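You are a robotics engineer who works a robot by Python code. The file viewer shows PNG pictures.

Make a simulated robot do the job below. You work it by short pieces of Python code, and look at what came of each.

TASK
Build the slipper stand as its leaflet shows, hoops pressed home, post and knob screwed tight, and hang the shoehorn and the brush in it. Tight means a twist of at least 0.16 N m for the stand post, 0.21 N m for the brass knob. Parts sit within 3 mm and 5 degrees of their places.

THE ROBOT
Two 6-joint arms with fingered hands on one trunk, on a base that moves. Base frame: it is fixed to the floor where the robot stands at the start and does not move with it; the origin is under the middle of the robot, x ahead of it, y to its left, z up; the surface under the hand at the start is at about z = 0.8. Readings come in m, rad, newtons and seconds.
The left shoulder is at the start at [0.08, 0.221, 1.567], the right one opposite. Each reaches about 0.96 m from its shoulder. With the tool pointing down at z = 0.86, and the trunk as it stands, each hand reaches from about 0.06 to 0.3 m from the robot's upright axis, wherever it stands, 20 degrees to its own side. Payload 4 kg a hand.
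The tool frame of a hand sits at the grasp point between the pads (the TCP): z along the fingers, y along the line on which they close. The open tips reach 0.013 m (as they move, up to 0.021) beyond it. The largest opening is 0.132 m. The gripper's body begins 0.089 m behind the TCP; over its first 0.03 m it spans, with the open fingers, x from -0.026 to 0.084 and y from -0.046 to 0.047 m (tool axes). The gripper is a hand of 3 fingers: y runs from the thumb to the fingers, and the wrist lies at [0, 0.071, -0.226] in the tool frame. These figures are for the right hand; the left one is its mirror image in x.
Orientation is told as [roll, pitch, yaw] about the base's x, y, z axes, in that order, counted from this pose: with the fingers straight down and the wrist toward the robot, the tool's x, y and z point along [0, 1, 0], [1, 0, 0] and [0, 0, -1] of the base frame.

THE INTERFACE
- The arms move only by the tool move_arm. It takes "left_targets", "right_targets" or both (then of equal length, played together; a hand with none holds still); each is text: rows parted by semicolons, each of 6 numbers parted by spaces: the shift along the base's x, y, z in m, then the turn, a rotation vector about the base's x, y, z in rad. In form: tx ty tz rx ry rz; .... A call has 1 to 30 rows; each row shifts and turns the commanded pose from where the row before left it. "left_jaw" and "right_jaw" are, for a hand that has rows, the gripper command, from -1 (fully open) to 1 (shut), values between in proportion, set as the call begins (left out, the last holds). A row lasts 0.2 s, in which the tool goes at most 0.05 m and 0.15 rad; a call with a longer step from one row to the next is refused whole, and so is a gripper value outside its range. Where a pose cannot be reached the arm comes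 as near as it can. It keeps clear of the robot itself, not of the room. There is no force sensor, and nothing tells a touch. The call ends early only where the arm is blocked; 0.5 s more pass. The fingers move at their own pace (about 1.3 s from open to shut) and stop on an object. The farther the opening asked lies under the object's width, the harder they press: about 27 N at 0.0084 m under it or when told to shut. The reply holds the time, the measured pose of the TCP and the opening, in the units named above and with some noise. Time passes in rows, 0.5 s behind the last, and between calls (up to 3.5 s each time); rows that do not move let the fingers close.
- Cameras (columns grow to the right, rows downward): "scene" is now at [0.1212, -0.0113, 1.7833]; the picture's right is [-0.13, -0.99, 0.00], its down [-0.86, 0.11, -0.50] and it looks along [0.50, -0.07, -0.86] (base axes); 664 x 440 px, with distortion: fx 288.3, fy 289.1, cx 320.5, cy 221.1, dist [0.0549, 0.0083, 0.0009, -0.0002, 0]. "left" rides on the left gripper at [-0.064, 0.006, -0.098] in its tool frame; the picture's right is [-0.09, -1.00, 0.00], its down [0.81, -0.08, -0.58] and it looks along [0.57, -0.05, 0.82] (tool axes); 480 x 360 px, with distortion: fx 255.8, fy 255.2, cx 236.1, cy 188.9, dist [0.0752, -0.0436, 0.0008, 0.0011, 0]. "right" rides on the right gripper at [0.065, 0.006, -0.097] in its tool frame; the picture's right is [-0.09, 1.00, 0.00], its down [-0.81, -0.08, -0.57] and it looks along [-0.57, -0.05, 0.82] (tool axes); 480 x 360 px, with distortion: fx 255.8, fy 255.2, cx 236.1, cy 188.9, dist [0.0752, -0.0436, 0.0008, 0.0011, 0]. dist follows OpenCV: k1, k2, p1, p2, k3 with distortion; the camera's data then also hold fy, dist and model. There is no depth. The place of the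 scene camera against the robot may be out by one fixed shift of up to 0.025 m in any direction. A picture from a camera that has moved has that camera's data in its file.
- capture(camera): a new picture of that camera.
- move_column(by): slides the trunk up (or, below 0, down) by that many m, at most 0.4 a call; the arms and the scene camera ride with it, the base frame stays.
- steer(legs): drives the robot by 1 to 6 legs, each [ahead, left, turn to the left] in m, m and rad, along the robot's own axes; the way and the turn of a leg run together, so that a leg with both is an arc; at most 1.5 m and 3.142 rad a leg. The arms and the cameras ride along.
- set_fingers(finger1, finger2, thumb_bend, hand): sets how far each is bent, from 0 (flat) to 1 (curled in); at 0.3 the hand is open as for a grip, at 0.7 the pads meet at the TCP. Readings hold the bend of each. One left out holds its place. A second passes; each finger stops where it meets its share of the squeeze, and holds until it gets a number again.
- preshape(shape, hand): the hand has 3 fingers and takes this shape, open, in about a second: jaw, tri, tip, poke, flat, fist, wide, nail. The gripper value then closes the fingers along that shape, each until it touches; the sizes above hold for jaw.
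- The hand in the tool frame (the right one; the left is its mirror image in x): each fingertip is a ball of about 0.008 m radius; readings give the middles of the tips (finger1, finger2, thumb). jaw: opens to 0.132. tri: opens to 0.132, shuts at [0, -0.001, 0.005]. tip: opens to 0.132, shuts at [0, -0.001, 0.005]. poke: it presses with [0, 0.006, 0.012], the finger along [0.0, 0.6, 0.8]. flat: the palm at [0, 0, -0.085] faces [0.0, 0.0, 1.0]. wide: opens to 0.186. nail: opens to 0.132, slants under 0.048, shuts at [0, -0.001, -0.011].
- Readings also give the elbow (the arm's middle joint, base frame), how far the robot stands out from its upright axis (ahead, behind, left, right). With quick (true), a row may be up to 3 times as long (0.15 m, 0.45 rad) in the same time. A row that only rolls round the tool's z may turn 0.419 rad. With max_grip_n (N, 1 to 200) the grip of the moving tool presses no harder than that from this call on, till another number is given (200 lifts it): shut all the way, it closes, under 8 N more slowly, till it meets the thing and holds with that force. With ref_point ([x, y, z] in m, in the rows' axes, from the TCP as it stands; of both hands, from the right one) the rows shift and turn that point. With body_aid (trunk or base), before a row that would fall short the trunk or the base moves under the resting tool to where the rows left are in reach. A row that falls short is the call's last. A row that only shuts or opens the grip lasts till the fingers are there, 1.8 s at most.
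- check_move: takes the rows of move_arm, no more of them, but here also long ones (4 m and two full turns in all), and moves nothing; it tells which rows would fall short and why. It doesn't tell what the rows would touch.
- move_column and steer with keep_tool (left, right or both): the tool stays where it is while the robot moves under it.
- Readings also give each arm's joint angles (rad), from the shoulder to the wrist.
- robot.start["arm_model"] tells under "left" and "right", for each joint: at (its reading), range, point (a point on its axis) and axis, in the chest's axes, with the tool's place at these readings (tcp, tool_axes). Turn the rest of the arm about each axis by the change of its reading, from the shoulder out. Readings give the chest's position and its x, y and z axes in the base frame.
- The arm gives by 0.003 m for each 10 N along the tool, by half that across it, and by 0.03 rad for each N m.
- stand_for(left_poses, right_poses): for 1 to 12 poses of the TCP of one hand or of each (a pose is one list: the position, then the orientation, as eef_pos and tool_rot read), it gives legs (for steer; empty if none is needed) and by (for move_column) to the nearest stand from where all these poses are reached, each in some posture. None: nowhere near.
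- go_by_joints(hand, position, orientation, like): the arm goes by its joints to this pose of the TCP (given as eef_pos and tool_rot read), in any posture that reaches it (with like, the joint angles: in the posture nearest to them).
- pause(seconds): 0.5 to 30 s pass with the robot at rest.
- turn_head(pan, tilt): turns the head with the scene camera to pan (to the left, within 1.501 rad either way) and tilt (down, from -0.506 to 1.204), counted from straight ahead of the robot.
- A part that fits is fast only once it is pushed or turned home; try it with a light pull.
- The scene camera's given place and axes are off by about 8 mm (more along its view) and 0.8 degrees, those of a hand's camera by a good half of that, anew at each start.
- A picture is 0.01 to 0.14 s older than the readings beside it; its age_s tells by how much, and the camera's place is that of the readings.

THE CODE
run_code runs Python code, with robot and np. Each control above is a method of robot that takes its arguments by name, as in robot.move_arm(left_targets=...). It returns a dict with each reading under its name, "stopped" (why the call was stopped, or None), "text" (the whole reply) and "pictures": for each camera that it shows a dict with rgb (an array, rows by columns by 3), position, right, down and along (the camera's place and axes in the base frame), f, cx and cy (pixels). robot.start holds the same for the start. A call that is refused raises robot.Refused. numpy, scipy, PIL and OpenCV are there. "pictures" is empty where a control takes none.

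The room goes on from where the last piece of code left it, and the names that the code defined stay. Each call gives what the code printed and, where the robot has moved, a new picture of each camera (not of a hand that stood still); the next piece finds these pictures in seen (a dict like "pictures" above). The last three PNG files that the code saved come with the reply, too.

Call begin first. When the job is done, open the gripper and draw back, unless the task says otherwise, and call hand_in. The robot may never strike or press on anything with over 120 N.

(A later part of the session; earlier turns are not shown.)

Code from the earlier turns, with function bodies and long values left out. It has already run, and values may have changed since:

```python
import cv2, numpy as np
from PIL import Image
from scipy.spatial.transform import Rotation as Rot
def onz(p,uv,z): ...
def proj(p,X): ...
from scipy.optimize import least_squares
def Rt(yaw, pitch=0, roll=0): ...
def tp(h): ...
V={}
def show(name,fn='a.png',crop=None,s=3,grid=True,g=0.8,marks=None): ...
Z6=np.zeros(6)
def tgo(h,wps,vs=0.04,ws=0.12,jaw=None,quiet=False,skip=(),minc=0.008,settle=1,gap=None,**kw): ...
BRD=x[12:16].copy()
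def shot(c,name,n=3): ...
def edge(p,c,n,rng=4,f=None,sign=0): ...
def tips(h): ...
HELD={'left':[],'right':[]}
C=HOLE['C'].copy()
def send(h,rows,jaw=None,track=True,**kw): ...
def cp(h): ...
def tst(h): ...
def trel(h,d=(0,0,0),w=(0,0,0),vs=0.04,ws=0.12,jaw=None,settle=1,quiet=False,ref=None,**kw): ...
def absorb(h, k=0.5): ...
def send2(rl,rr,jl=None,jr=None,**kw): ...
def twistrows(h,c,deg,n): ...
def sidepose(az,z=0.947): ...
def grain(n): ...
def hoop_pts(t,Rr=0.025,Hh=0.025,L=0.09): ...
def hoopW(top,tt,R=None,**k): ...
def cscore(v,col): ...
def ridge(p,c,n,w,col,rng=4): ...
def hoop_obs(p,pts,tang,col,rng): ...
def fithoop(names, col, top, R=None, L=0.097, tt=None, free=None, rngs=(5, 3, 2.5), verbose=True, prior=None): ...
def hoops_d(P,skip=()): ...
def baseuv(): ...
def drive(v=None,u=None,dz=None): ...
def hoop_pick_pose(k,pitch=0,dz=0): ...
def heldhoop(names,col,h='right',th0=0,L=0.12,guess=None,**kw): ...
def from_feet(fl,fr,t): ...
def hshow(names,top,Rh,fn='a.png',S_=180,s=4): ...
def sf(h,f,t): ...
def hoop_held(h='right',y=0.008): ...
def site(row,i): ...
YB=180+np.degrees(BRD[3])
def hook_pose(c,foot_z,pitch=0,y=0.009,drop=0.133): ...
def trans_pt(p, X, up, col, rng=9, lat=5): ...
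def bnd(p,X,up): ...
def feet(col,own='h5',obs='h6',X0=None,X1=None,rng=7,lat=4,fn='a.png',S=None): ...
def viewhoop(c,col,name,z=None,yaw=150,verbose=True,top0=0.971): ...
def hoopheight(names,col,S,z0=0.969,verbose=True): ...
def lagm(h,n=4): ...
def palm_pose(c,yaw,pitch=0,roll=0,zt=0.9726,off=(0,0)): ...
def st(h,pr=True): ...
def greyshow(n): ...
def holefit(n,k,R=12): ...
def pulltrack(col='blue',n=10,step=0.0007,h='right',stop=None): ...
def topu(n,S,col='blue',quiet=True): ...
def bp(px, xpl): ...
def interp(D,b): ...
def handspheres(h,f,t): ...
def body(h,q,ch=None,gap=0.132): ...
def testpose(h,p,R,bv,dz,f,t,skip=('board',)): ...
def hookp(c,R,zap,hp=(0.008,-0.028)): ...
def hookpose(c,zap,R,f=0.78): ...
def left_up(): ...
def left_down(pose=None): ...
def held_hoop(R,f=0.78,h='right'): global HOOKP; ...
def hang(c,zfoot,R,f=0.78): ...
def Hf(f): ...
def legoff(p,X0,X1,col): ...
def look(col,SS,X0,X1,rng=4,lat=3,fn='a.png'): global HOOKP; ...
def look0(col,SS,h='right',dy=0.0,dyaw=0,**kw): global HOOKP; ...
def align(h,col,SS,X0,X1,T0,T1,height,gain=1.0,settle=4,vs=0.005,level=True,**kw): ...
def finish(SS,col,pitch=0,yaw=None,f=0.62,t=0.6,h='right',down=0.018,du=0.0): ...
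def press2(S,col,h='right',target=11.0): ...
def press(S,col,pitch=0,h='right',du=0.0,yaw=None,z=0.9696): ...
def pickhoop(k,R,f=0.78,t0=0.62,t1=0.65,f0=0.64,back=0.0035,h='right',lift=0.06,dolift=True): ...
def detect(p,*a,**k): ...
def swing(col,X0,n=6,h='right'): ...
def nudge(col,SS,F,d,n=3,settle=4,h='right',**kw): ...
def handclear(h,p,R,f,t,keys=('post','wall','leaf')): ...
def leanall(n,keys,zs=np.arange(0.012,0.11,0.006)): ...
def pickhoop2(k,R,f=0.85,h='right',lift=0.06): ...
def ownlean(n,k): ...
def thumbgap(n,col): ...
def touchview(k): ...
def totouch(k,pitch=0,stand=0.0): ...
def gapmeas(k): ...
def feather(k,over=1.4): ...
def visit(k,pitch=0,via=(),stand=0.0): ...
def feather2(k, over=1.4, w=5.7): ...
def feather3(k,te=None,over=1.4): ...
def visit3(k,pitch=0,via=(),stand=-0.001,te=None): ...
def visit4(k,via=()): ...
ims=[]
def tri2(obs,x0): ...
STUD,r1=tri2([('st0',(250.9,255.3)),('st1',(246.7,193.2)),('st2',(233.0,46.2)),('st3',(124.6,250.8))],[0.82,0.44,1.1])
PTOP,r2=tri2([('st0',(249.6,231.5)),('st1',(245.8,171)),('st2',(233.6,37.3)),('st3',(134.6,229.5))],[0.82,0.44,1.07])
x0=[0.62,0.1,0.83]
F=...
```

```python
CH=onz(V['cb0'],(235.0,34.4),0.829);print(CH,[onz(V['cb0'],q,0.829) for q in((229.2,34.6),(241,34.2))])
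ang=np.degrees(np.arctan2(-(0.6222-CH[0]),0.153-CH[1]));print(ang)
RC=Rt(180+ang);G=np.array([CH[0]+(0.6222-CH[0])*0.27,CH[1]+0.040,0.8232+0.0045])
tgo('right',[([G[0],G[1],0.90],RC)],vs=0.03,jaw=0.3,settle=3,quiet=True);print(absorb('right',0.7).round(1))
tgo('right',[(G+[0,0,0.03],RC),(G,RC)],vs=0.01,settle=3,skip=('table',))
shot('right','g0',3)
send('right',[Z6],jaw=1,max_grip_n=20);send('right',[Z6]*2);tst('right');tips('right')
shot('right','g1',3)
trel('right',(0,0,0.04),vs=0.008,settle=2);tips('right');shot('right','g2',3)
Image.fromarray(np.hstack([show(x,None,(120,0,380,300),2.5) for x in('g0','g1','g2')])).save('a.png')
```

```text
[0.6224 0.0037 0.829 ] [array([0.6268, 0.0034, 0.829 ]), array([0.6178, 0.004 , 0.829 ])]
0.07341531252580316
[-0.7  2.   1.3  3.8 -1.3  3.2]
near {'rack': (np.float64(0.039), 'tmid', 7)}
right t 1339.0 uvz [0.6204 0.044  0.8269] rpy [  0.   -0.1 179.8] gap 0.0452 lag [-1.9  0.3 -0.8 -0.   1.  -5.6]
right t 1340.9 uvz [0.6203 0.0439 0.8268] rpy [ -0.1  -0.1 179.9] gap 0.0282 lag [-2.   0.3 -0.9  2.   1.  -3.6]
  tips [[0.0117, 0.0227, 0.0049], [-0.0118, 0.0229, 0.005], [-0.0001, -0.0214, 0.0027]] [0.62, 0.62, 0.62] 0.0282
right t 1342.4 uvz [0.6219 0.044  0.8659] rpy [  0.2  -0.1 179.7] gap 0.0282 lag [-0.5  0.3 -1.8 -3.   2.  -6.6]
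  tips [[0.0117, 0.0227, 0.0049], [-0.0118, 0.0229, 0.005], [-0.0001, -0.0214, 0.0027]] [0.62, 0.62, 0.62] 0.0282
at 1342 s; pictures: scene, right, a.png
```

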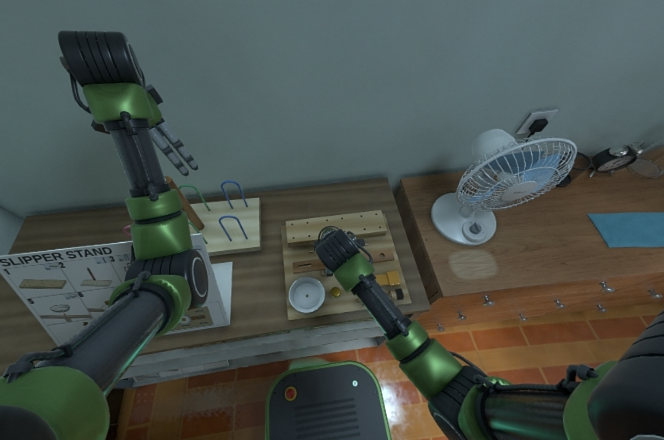

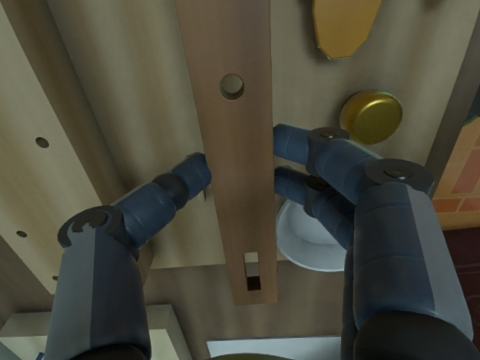

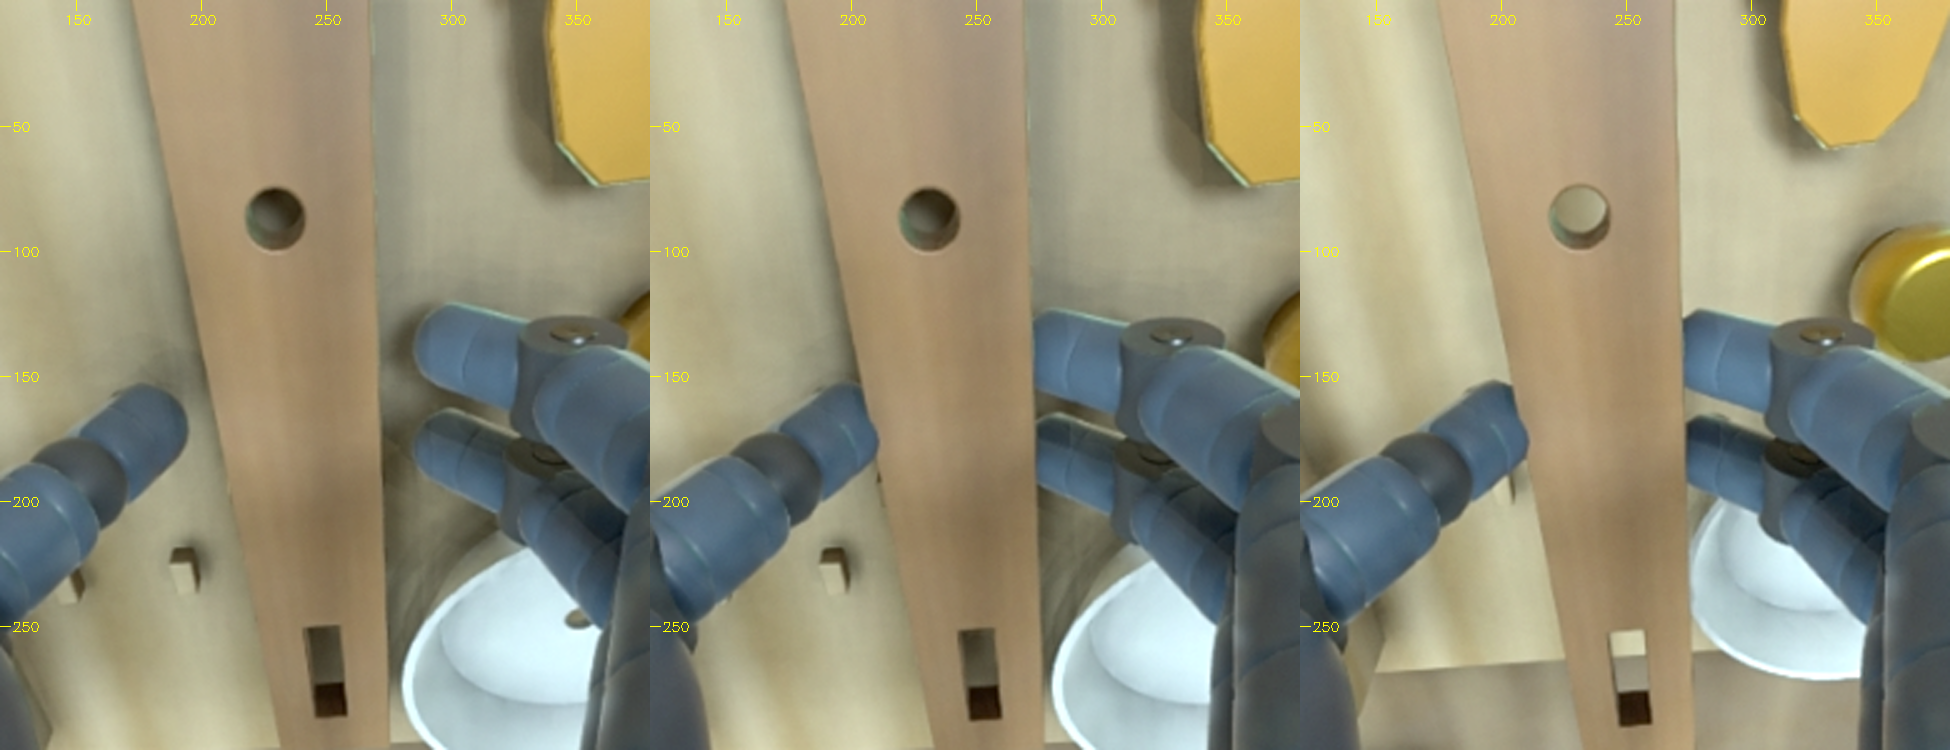

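```python
def fitedges(names,model,x0,scale,prior=None,rngs=(5,3,2),minc=3,mask=None,verbose=True):
    # model(x,name)-> (points, tangents) in the table frame
    x=np.array(x0,float)
    for rng in rngs:
        O={}
        for n in names:
            P,T=model(x,n);q=proj(V[n],P);t=proj(V[n],P+T*1e-4)-q;t/=np.linalg.norm(t,axis=1)[:,None]+1e-12;N=np.c_[-t[:,1],t[:,0]];o=[]
            for i in range(len(P)):
                if (P[i]-V[n]['position'])@V[n]['along']<0.02: continue
                if mask is not None and not mask(n,q[i]): continue
                r=edge(V[n],q[i],N[i],rng)
                if r is not None and r[1]>minc: o.append((i,r[0],N[i]))
            O[n]=(np.array([a[0] for a in o],int),np.array([a[1] for a in o]).reshape(-1,2),np.array([a[2] for a in o]).reshape(-1,2))
        def f(xx):
            r=[((proj(V[n],model(xx,n)[0][O[n][0]])-O[n][1])*O[n][2]).sum(1) for n in names if len(O[n][0])]
            if prior is not None: r.append((xx-np.array(x0))/np.array(prior)*0.3)
            return np.concatenate(r)
        s=least_squares(f,x,x_scale=scale,loss='soft_l1',f_scale=0.3);x=s.x
    sd=np.sqrt(np.abs(np.diag(np.linalg.pinv(s.jac.T@s.jac))))*0.25
    if verbose: print('n',{n:len(O[n][0]) for n in names},'res',np.median(abs(s.fun)).round(2),'sd',(sd*1000).round(2))
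    return x,O
def seg(a,b,n): 
    a=np.array(a,float);b=np.array(b,float);t=(np.arange(n)+0.5)/n;return a+(b-a)*t[:,None],np.tile((b-a)/np.linalg.norm(b-a),(n,1))
def ring(c,r,n=24,a0=0,a1=2*np.pi):
    t=np.linspace(a0,a1,n,endpoint=False);return np.array(c)+r*np.c_[np.cos(t),np.sin(t),0*t],np.c_[-np.sin(t),np.cos(t),0*t]
def cat(L): return np.vstack([l[0] for l in L]),np.vstack([l[1] for l in L])
BW=0.0153
# bar frame: x=+u, y=+v (toward the slot), z up, origin at top of centre hole
def barpts(full=False,th=0.009):
    L=[ring([0,0,0],0.0045),seg([0.00435,0.097,0],[0.00435,0.132,0],6),seg([-0.00435,0.097,0],[-0.00435,0.132,0],6),seg([-0.004,0.096,0],[0.004,0.096,0],3),seg([-0.004,0.133,0],[0.004,0.133,0],3),seg([-0.014,0.1493,0],[0.014,0.1493,0],5)]
    for s_ in(1,-1): L+=[seg([s_*BW,-0.03,0],[s_*BW,0.015,0],10),seg([s_*BW,0.07,0],[s_*BW,0.145,0],10)]
    if full:
        L+=[ring([0,-0.1143,0],0.008),seg([-0.014,-0.1493,0],[0.014,-0.1493,0],5)]+[seg([s_*BW,-0.145,0],[s_*BW,-0.06,0],10) for s_ in(1,-1)]
    return cat(L)
BP=barpts();RT0=Rt(180)
def barmodel(x,n):
    t,R=V[n]['tool'];Rb=R@RT0.T@Rot.from_rotvec(x[3:6]).as_matrix();return t+R@RT0.T@x[:3]+BP[0]@Rb.T,BP[1]@Rb.T
xb0,O=fitedges(['g1'],barmodel,[0.002,-0.040,0.002,0,0,0],[1e-3]*3+[1e-2]*3,prior=[0.003]*3+[0.05,0.01,0.05]);print(xb0*1000)
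xb,O=fitedges(['g2'],barmodel,xb0,[1e-3]*3+[1e-2]*3,prior=[0.003]*3+[0.05,0.02,0.05]);print(xb*1000)
show('g2','a.png',(140,0,340,320),3,marks=proj(V['g2'],barmodel(xb,'g2')[0]));pass
```

```text
n {'g1': 83} res 0.41 sd [0.04 0.07 0.22 1.49 8.78 0.58]
[ -0.0173 -39.5214   4.0341 -10.6958  -9.8256  10.8578]
n {'g2': 83} res 0.31 sd [0.03 0.07 0.17 1.19 9.63 0.48]
[ -0.163  -40.0976   5.6353  -6.6892  -6.0082   8.6243]
at 1342 s; pictures: a.png
```

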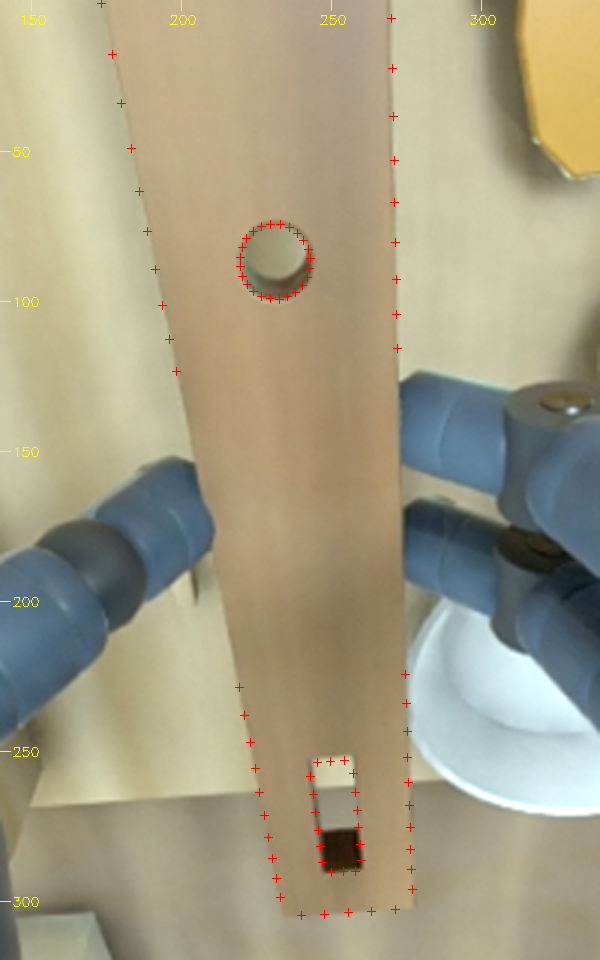

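```python
def barheld(x): 
    HELD['right']=[(RT0.T@(x[:3]+np.array([a,b,-0.0045])),0.006) for a in(-0.01,0.01) for b in np.linspace(-0.145,0.145,25)]
barheld(xb)
def barpose(x,target,yaw):
    # hand pose that puts the top centre of the hole at target with the bar level at this yaw (rad)
    Rb=Rot.from_euler('z',yaw).as_matrix();Rin=Rot.from_rotvec([x[3],0,x[5]]).as_matrix();R=Rb@Rin.T@RT0;return np.array(target)-R@RT0.T@x[:3],R
tgo('right',[([0.63,0.05,1.0],Rt(180)),([0.72,0.08,1.135],Rt(180)),([0.82,0.115,1.14],Rt(180))],vs=0.03,quiet=True)
drive(v=0.47);tips('right')
SC=np.array([0.8202,0.4412])
p,R=barpose(xb,np.r_[SC,1.099+0.009+0.012],BRD[3]);print(absorb('right',0.5).round(1))
tgo('right',[(p+[0,0,0.012],R),(p,R)],vs=0.006,settle=3,minc=0.004)
shot('right','b0',4);xb,O=fitedges(['b0'],barmodel,xb,[1e-3]*3+[1e-2]*3,prior=[0.003]*3+[0.05,0.02,0.05]);print(xb*1000)
show('b0','a.png',None,2);show('b0','b.png',(206,60,256,110),16,marks=proj(V['b0'],[np.r_[SC,1.099]]));pass
```

```text
base [0.1817 0.4735 1.4688] heading -0.44
  tips [[0.0117, 0.0227, 0.0049], [-0.0118, 0.0229, 0.005], [-0.0001, -0.0214, 0.0027]] [0.62, 0.62, 0.62] 0.028
[ 0.  0.  0. -0. -0.  0.]
near {'post': (np.float64(0.011), 'held', 5)}
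right t 1352.2 uvz [0.8228 0.4798 1.1163] rpy [ -0.2  -0.1 178.6] gap 0.028 lag [ 1.2 -1.5  1.7 -3.6  2.1  4.5]
n {'b0': 84} res 0.25 sd [0.03 0.05 0.17 1.19 8.94 0.53]
[ -0.2044 -40.0484   4.9232   4.2279 -11.0414   7.5452]
at 1352 s; pictures: scene, right, left, a.png, b.png
```

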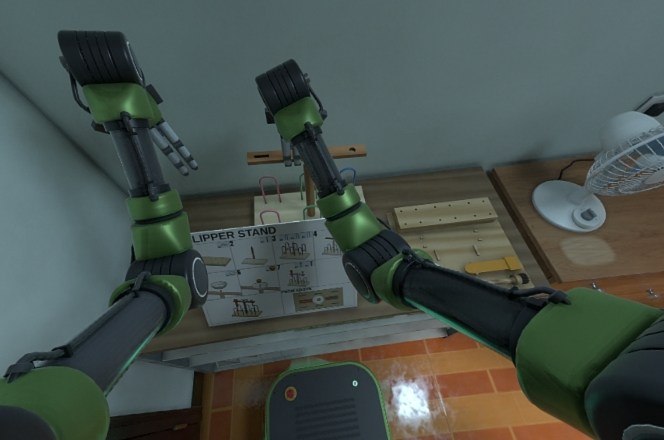

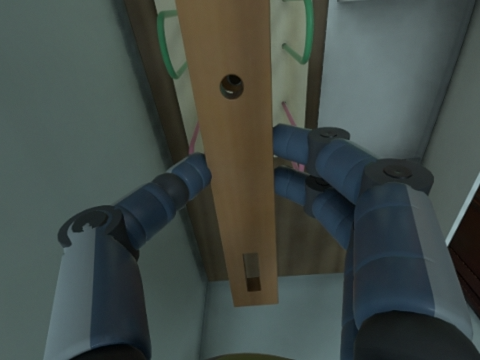

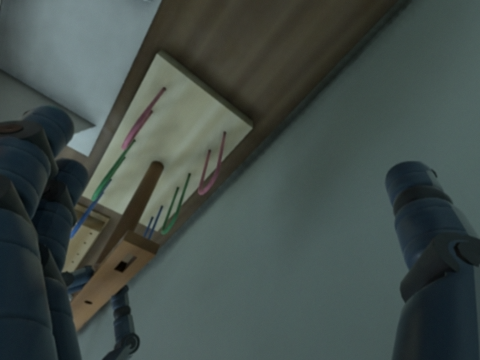

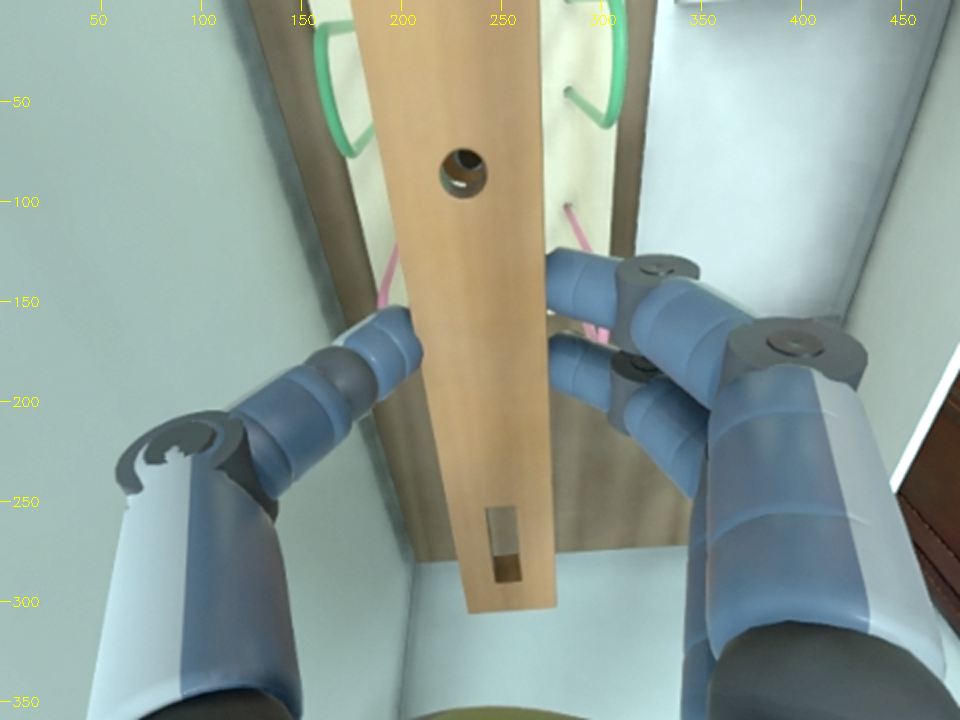

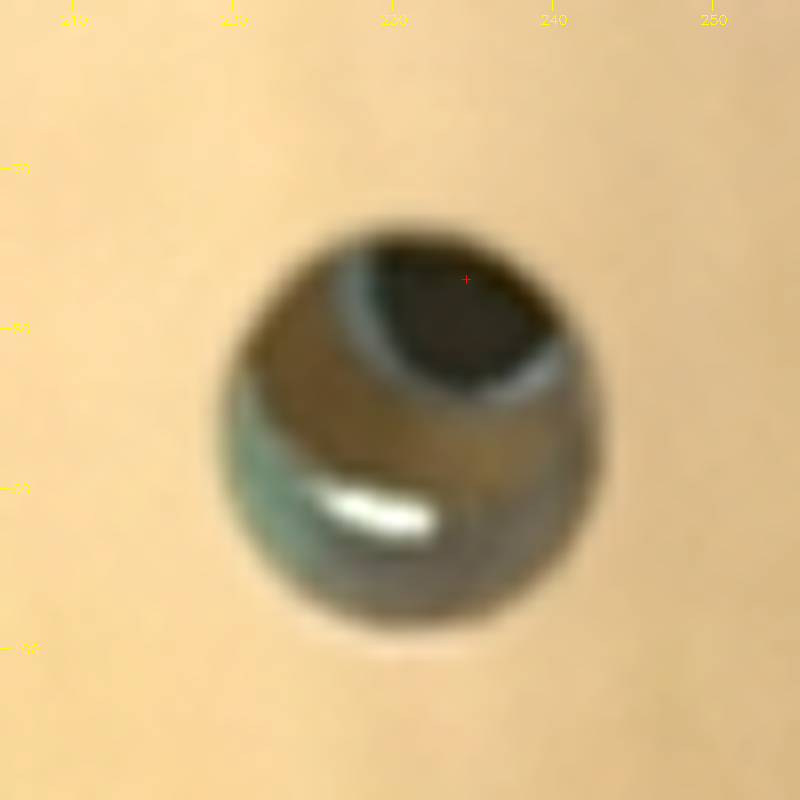

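```python
def holeview(n='b0'):
    global xb
    shot('right',n,4);xb,O=fitedges([n],barmodel,xb,[1e-3]*3+[1e-2]*3,prior=[0.003]*3+[0.05,0.02,0.05],verbose=False)
    t,R=V[n]['tool'];H=t+R@RT0.T@xb[:3];Rb=R@RT0.T@Rot.from_rotvec(xb[3:6]).as_matrix();print('hole top',H,'bar rot mrad',(Rot.from_matrix(Rb).as_rotvec()*1000).round(1),'in hand',(xb*1000).round(1),'lag',lagm('right',1))
    ax=np.r_[H[:2],1.099];show(n,'b.png',(206,60,256,110),16,marks=proj(V[n],np.vstack([ax,ring(ax,0.0028,12)[0]])));return H
trel('right',(-0.0022,0.0013,-0.0095),vs=0.003,quiet=True,settle=3);H=holeview()
```

```text
hole top [0.819  0.4408 1.111 ] bar rot mrad [ -9.5 -15.8 -17.1] in hand [ -0.2 -40.    5.6 -12.7 -18.7   7.4] lag [ 0.8 -1.8  0.5 -3.2  2.8  4.4]
at 1354 s; pictures: scene, right, b.png
```

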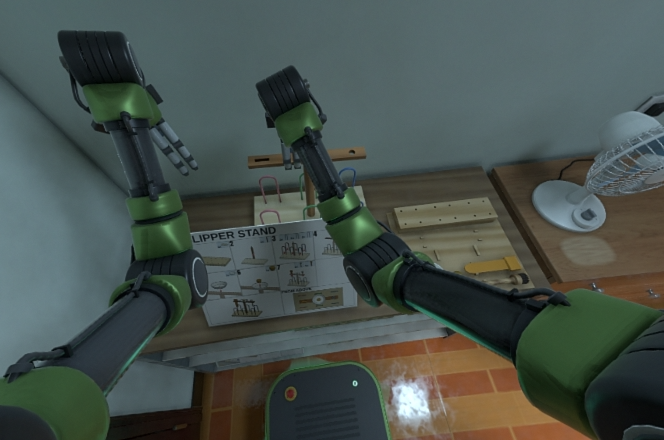

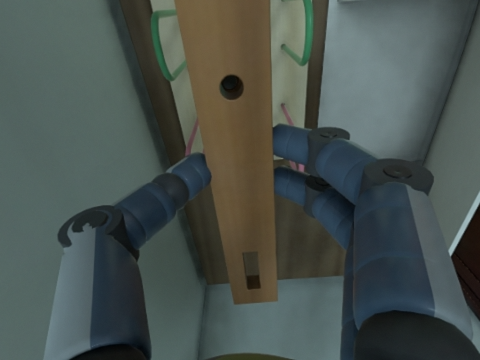

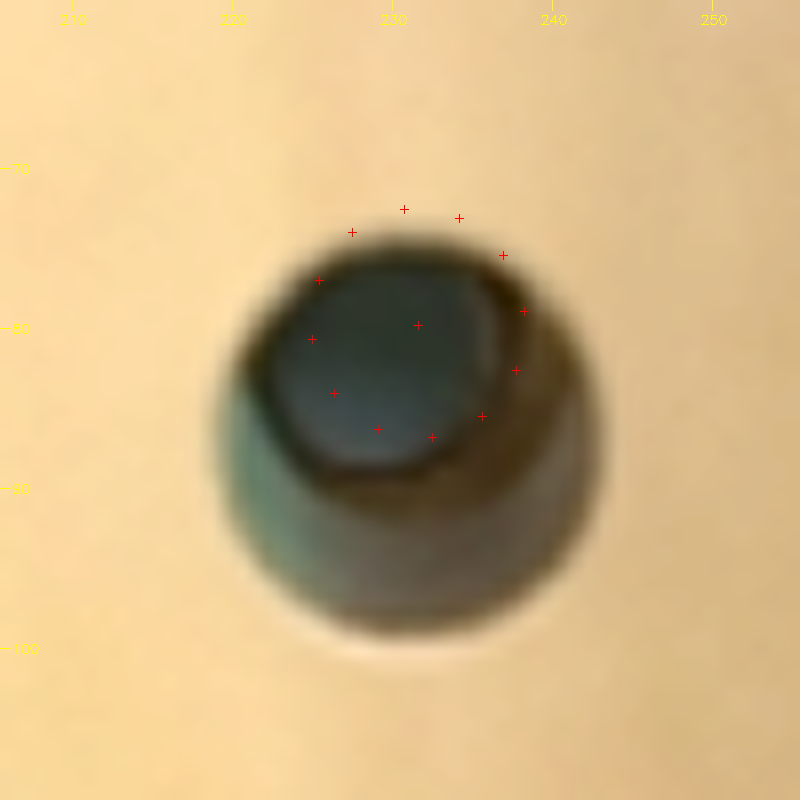

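```python
import inspect
H=holeview('b0');print(tp('right'),cp('right'))
trel('right',(0.0011,0.0008,0),settle=3)
H=holeview('b1')
show('b1','a.png',s=2)
```

```text
hole top [0.819  0.4408 1.111 ] bar rot mrad [ -9.6 -18.  -17.1] in hand [ -0.2 -40.    5.6 -12.8 -20.8   7.4] lag [ 0.8 -1.8  0.5 -3.2  2.8  4.4]
(array([0.8203, 0.4808, 1.1056]), array([[-0.0243, -0.9997, -0.0019],
       [-0.9997,  0.0243,  0.003 ],
       [-0.003 ,  0.002 , -1.    ]])) (array([0.8193, 0.4826, 1.1051]), array([[-0.0288, -0.9996,  0.0002],
       [-0.9996,  0.0288,  0.0067],
       [-0.0067,  0.    , -1.    ]]))
right t 1354.8 uvz [0.8198 0.4811 1.1068] rpy [ -0.2  -0.2 178.5] gap 0.0272 lag [-0.6 -2.3  1.7 -3.6  4.1  2.5]
hole top [0.8189 0.4411 1.1112] bar rot mrad [-10.2  -4.8 -24.2] in hand [  0.2 -40.2   5.4 -13.5  -9.1   0.9] lag [-0.7 -2.1  0.7 -3.3  4.1  3.7]
at 1355 s; pictures: scene, b.png, a.png
```

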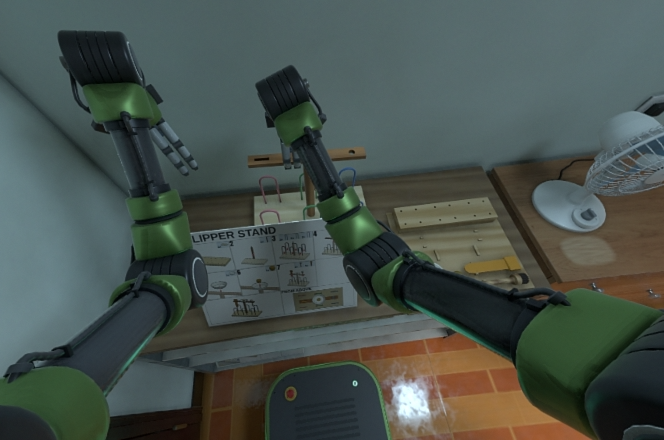

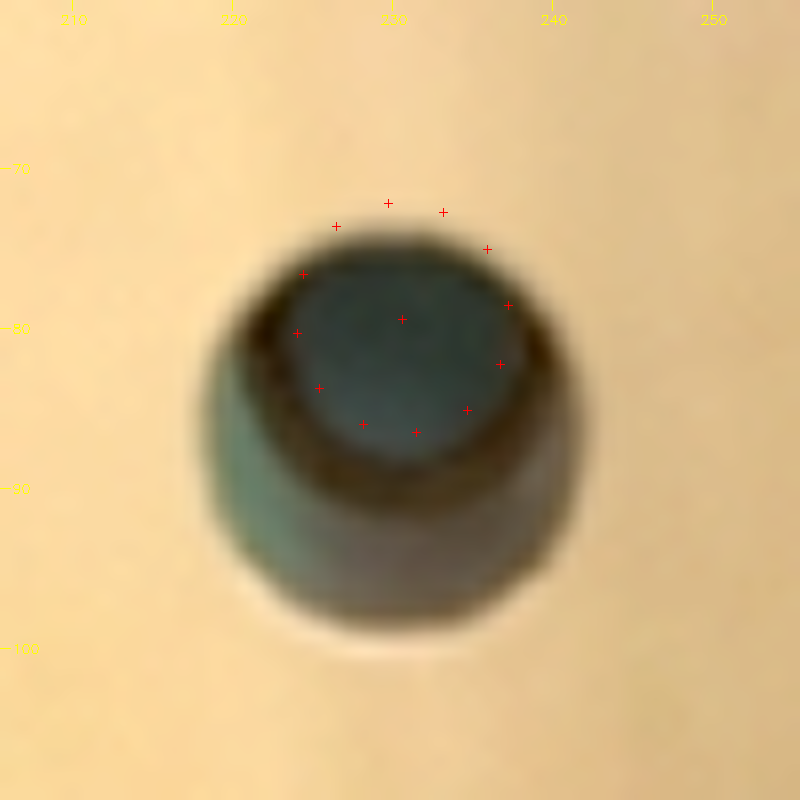

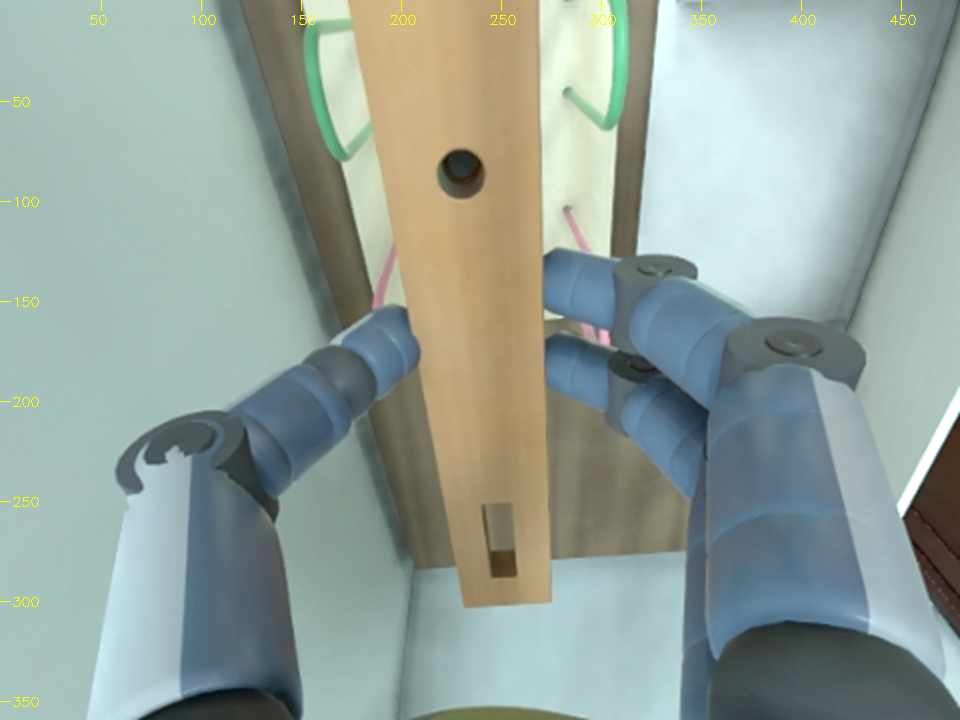

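```python
trel('right',(0.0001,0.0005,-0.004),settle=2)
H=holeview('b1')
trel('right',(0,0,-0.005),settle=2)
H=holeview('b2')
show('b2','a.png',s=2)
```

```text
right t 1355.5 uvz [0.8209 0.4821 1.1025] rpy [ -0.1  -0.1 178.5] gap 0.0272 lag [ 0.4 -1.8  1.4 -5.6  2.1  2.5]
hole top [0.8206 0.4419 1.1094] bar rot mrad [-50.2  -3.1 -21.7] in hand [  0.5 -40.    7.  -51.7  -5.6   4.3] lag [ 0.6 -2.   1.3 -5.1  1.9  2.8]
right t 1356.2 uvz [0.8225 0.4814 1.0992] rpy [ -0.1  -0.1 178.5] gap 0.0272 lag [ 2.  -2.5  3.1 -5.7  1.1  2.5]
hole top [0.8211 0.4417 1.1069] bar rot mrad [-73.4   3.9 -25. ] in hand [  0.4 -39.9   8.  -74.7   1.5   1.3] lag [ 1.2 -2.3  2.8 -5.4  1.6  2.4]
at 1356 s; pictures: scene, right, b.png, a.png
```

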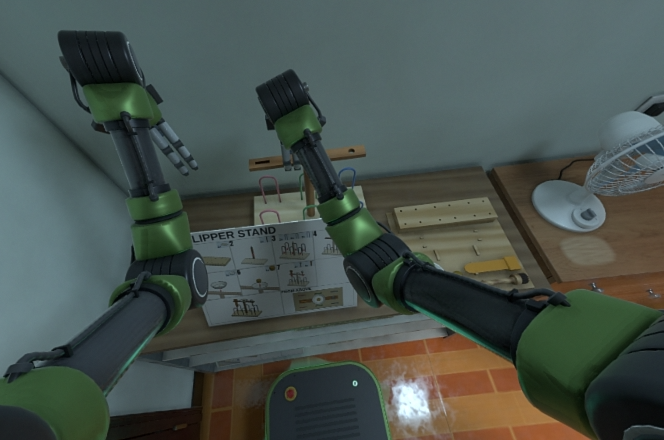

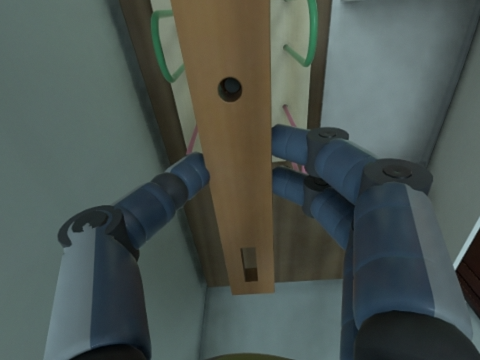

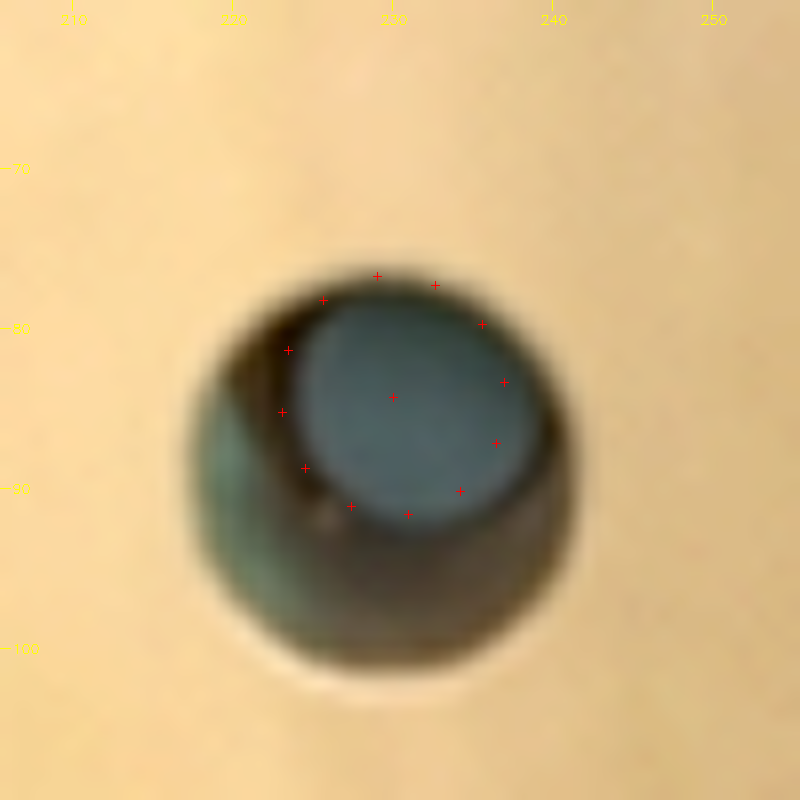

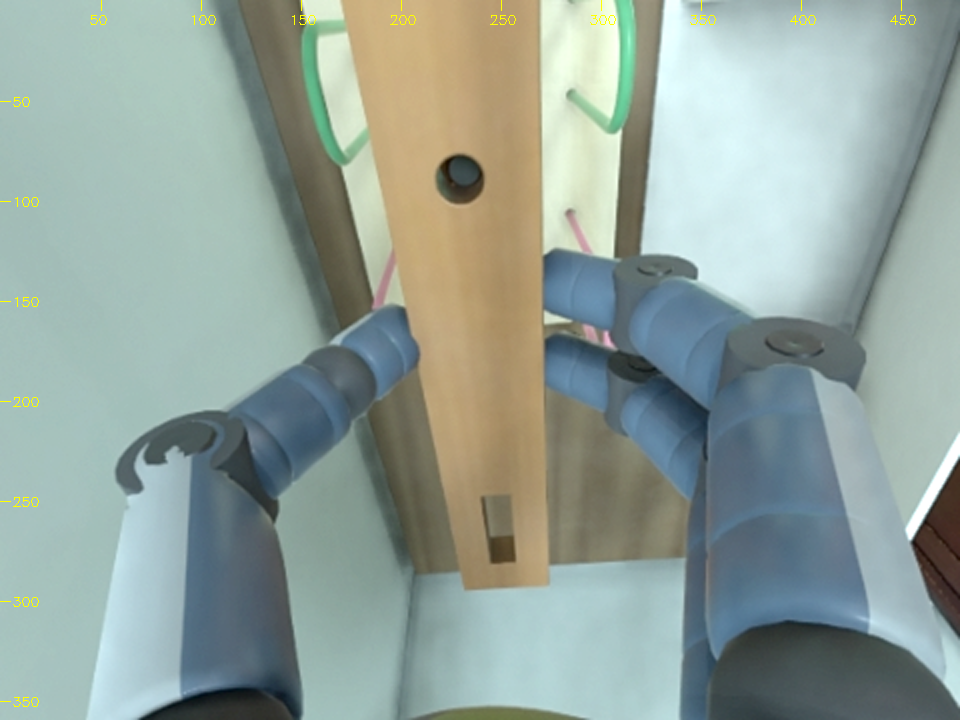

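```python
trel('right',(0,0,0.009),settle=3)
H=holeview('b3')
show('b3','a.png',s=2)
l=shot('left','l0');s=shot('scene','s0',4);show('s0','c.png',(240,110,380,230),6)
```

```text
right t 1357.1 uvz [0.8197 0.4807 1.1047] rpy [ -0.2  -0.2 178.6] gap 0.0273 lag [-0.8 -3.2 -0.4 -3.6  4.1  4.5]
hole top [0.8195 0.4407 1.1073] bar rot mrad [-31.4 -12.7 -26.3] in hand [  0.8 -40.5   2.9 -34.7 -17.   -1.1] lag [-0.8 -2.7 -0.6 -3.1  4.   3.6]
at 1357 s; pictures: scene, right, b.png, a.png, c.png
```

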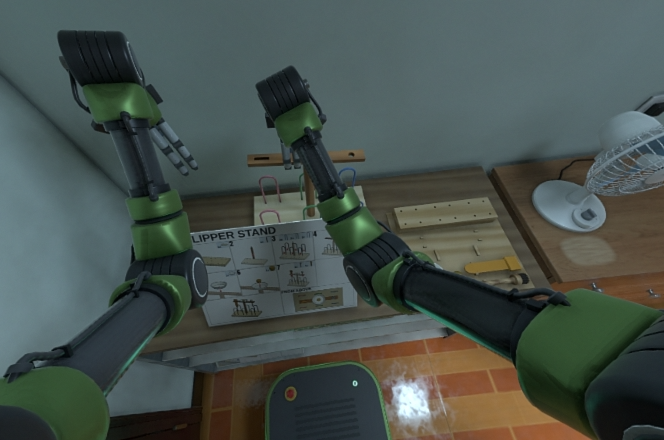

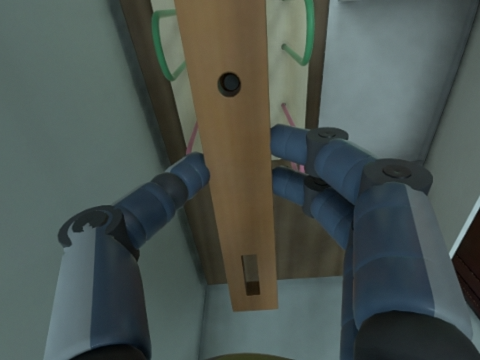

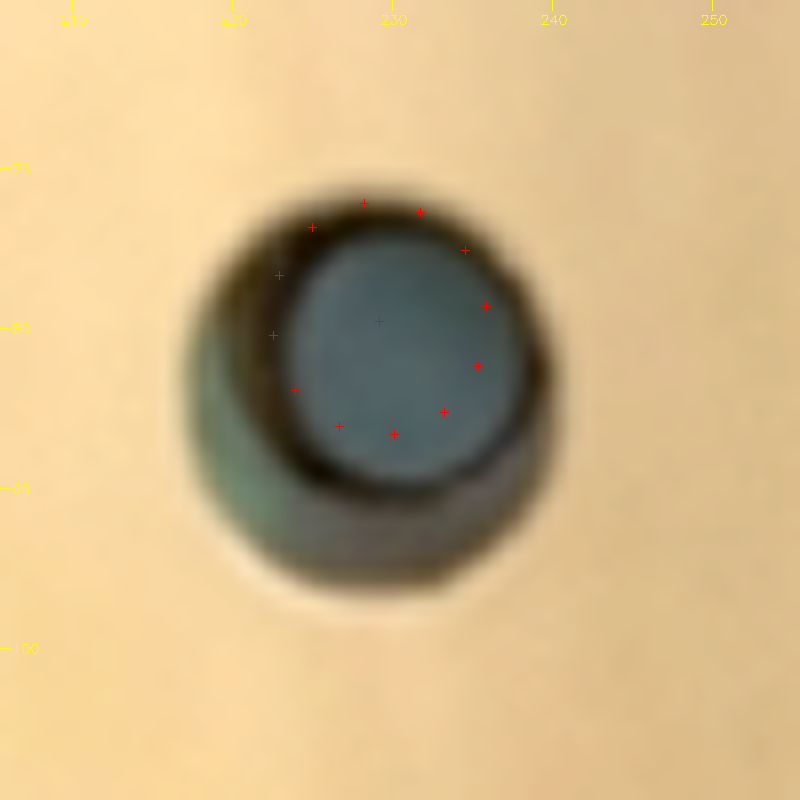

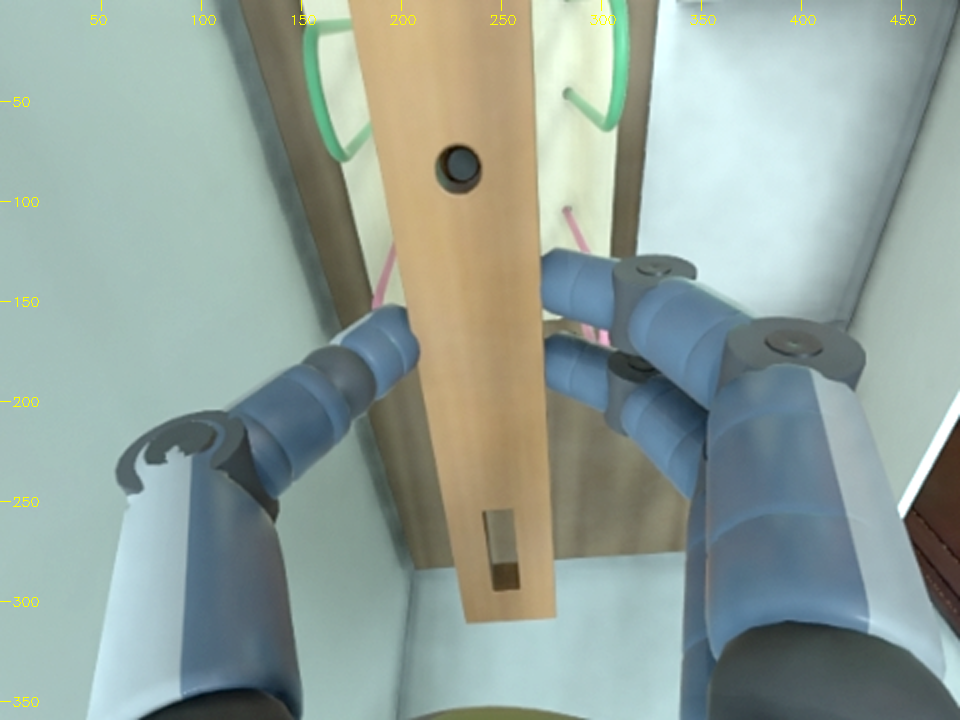

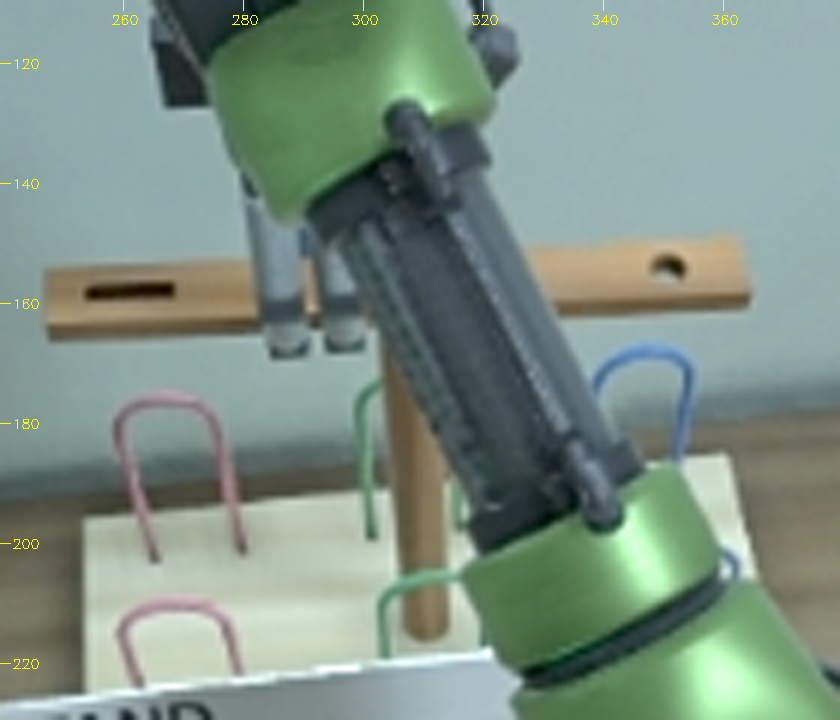

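```python
def holeview2(n='b0'):
    global xb
    shot('right',n,4);best=None
    a=cv2.cvtColor(np.asarray(V[n]['rgb']).astype(np.uint8),cv2.COLOR_RGB2LAB).astype(float)
    col=a[280:335,245:265,1].mean(1);g=np.diff(col);iy=280+np.argmin(g)+0.5
    # pick the start whose far end matches
    t,R=V[n]['tool'];c=[]
    for tl in np.linspace(-0.12,0.12,25):
        x=np.array([0.0003,-0.040,0.0052-0.04*tl*1.2,tl,-0.008,0.002]);Rb=R@RT0.T@Rot.from_rotvec(x[3:6]).as_matrix()
        e=proj(V[n],(t+R@RT0.T@x[:3]+Rb@np.array([0,0.1493,0]))[None])[0];c.append((abs(e[1]-iy),x))
    x=min(c,key=lambda z:z[0])[1]
    xb,O=fitedges([n],barmodel,x,[1e-3]*3+[1e-2]*3,prior=[0.003]*3+[0.05,0.02,0.05],verbose=False)
    H=t+R@RT0.T@xb[:3];Rb=R@RT0.T@Rot.from_rotvec(xb[3:6]).as_matrix();print('end row',iy,'hole top',H,'bar rot mrad',(Rot.from_matrix(Rb).as_rotvec()*1000).round(1),'in hand',(xb*1000).round(1),'lag',lagm('right',1))
    return show(n,None,(206,60,256,110),8,marks=proj(V[n],np.vstack([np.r_[H[:2],1.099]])))
ims=[holeview2()]
trel('right',(-0.001,0,-0.002),settle=2,quiet=True);ims.append(holeview2())
trel('right',(0,0,-0.003),settle=2,quiet=True);ims.append(holeview2())
Image.fromarray(np.hstack(ims)).save('b.png')
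```

```text
end row 309.5 hole top [0.8195 0.4407 1.1074] bar rot mrad [ 47.   -3.  -15.8] in hand [  0.8 -40.5   3.   43.5  -6.3   9.6] lag [-0.8 -2.7 -0.6 -3.1  4.   3.6]
end row 306.5 hole top [0.8201 0.4417 1.1077] bar rot mrad [ 24.7  -8.8 -10.9] in hand [  0.9 -40.4   4.   20.1  -9.7  12.6] lag [ 0.6 -1.8  0.8 -2.   1.3  5.4]
end row 299.5 hole top [0.8204 0.4416 1.1067] bar rot mrad [-22.5  -5.  -10.4] in hand [  1.  -40.2   5.8 -25.   -7.6  13.8] lag [ 0.8 -2.1  0.9 -4.   2.4  4.6]
at 1359 s; pictures: scene, right, b.png
```

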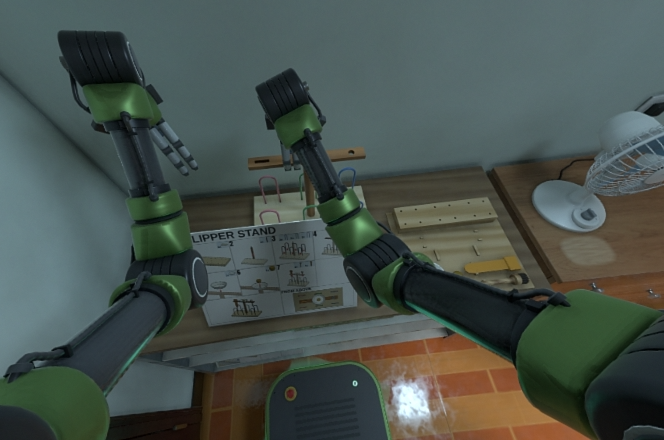

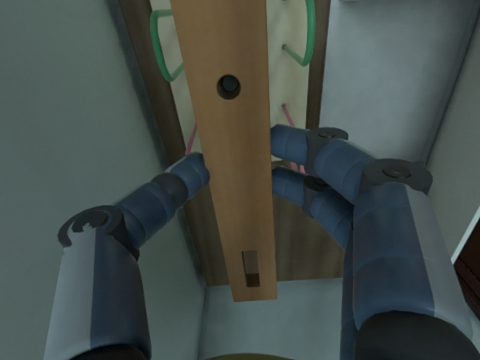

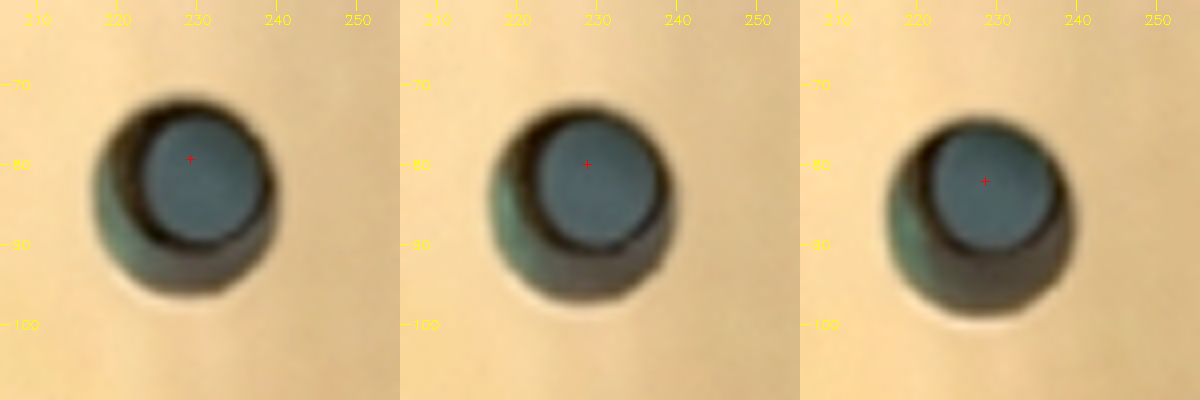

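```python
ims=[]
for d in [(-0.001,0,0),(-0.001,0,0)]:
    trel('right',d,settle=2,quiet=True);ims.append(holeview2())
Image.fromarray(np.hstack(ims)).save('b.png')
```

```text
end row 299.5 hole top [0.8197 0.4414 1.1065] bar rot mrad [-23.   -5.5  -3.4] in hand [  1.2 -40.2   5.9 -26.5  -7.   18.9] lag [ 0.8 -2.3  0.6 -3.1  1.3  6.5]
end row 300.5 hole top [0.8181 0.4416 1.1068] bar rot mrad [-18.5  -6.1  -2.5] in hand [  1.3 -40.3   5.6 -21.3  -6.3  19.7] lag [ 0.1 -2.1  1.1 -3.9  0.1  6.7]
at 1360 s; pictures: scene, b.png
```

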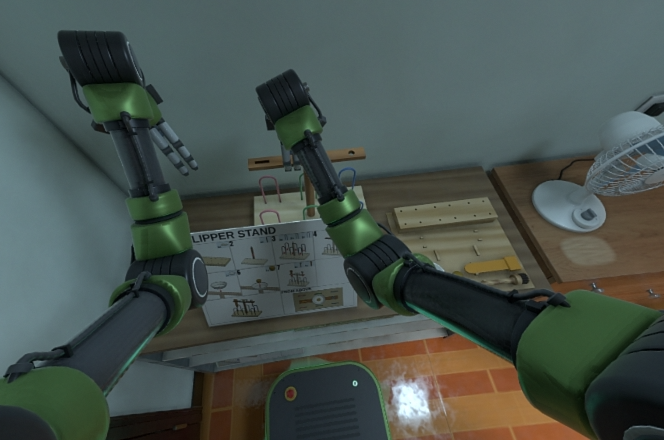

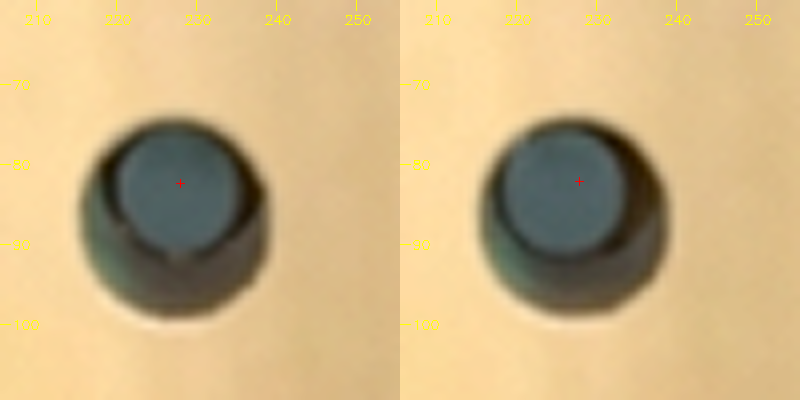

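```python
ims=[]
for d in [(0.0005,0,-0.002),(0,0,-0.002),(0,0,-0.002)]:
    trel('right',d,settle=2,quiet=True);ims.append(holeview2())
Image.fromarray(np.hstack(ims)).save('b.png')
```

```text
end row 299.5 hole top [0.8189 0.4414 1.1067] bar rot mrad [-27.2   0.   -7.2] in hand [  1.1 -40.2   6.1 -30.4  -1.3  16.1] lag [ 0.6 -2.3  2.7 -3.5  1.1  5.6]
end row 296.5 hole top [0.8191 0.4424 1.1046] bar rot mrad [-42.3  -1.7 -10.1] in hand [  1.1 -40.1   6.7 -44.3  -2.6  13.9] lag [ 1.  -1.4  1.9 -4.7  0.5  4.8]
end row 298.5 hole top [0.8184 0.4426 1.1027] bar rot mrad [-31.6   1.7 -10.3] in hand [  1.  -40.3   6.3 -33.4   0.9  13.2] lag [ 0.3 -1.   2.3 -4.9  0.5  5.4]
at 1362 s; pictures: scene, right, b.png
```

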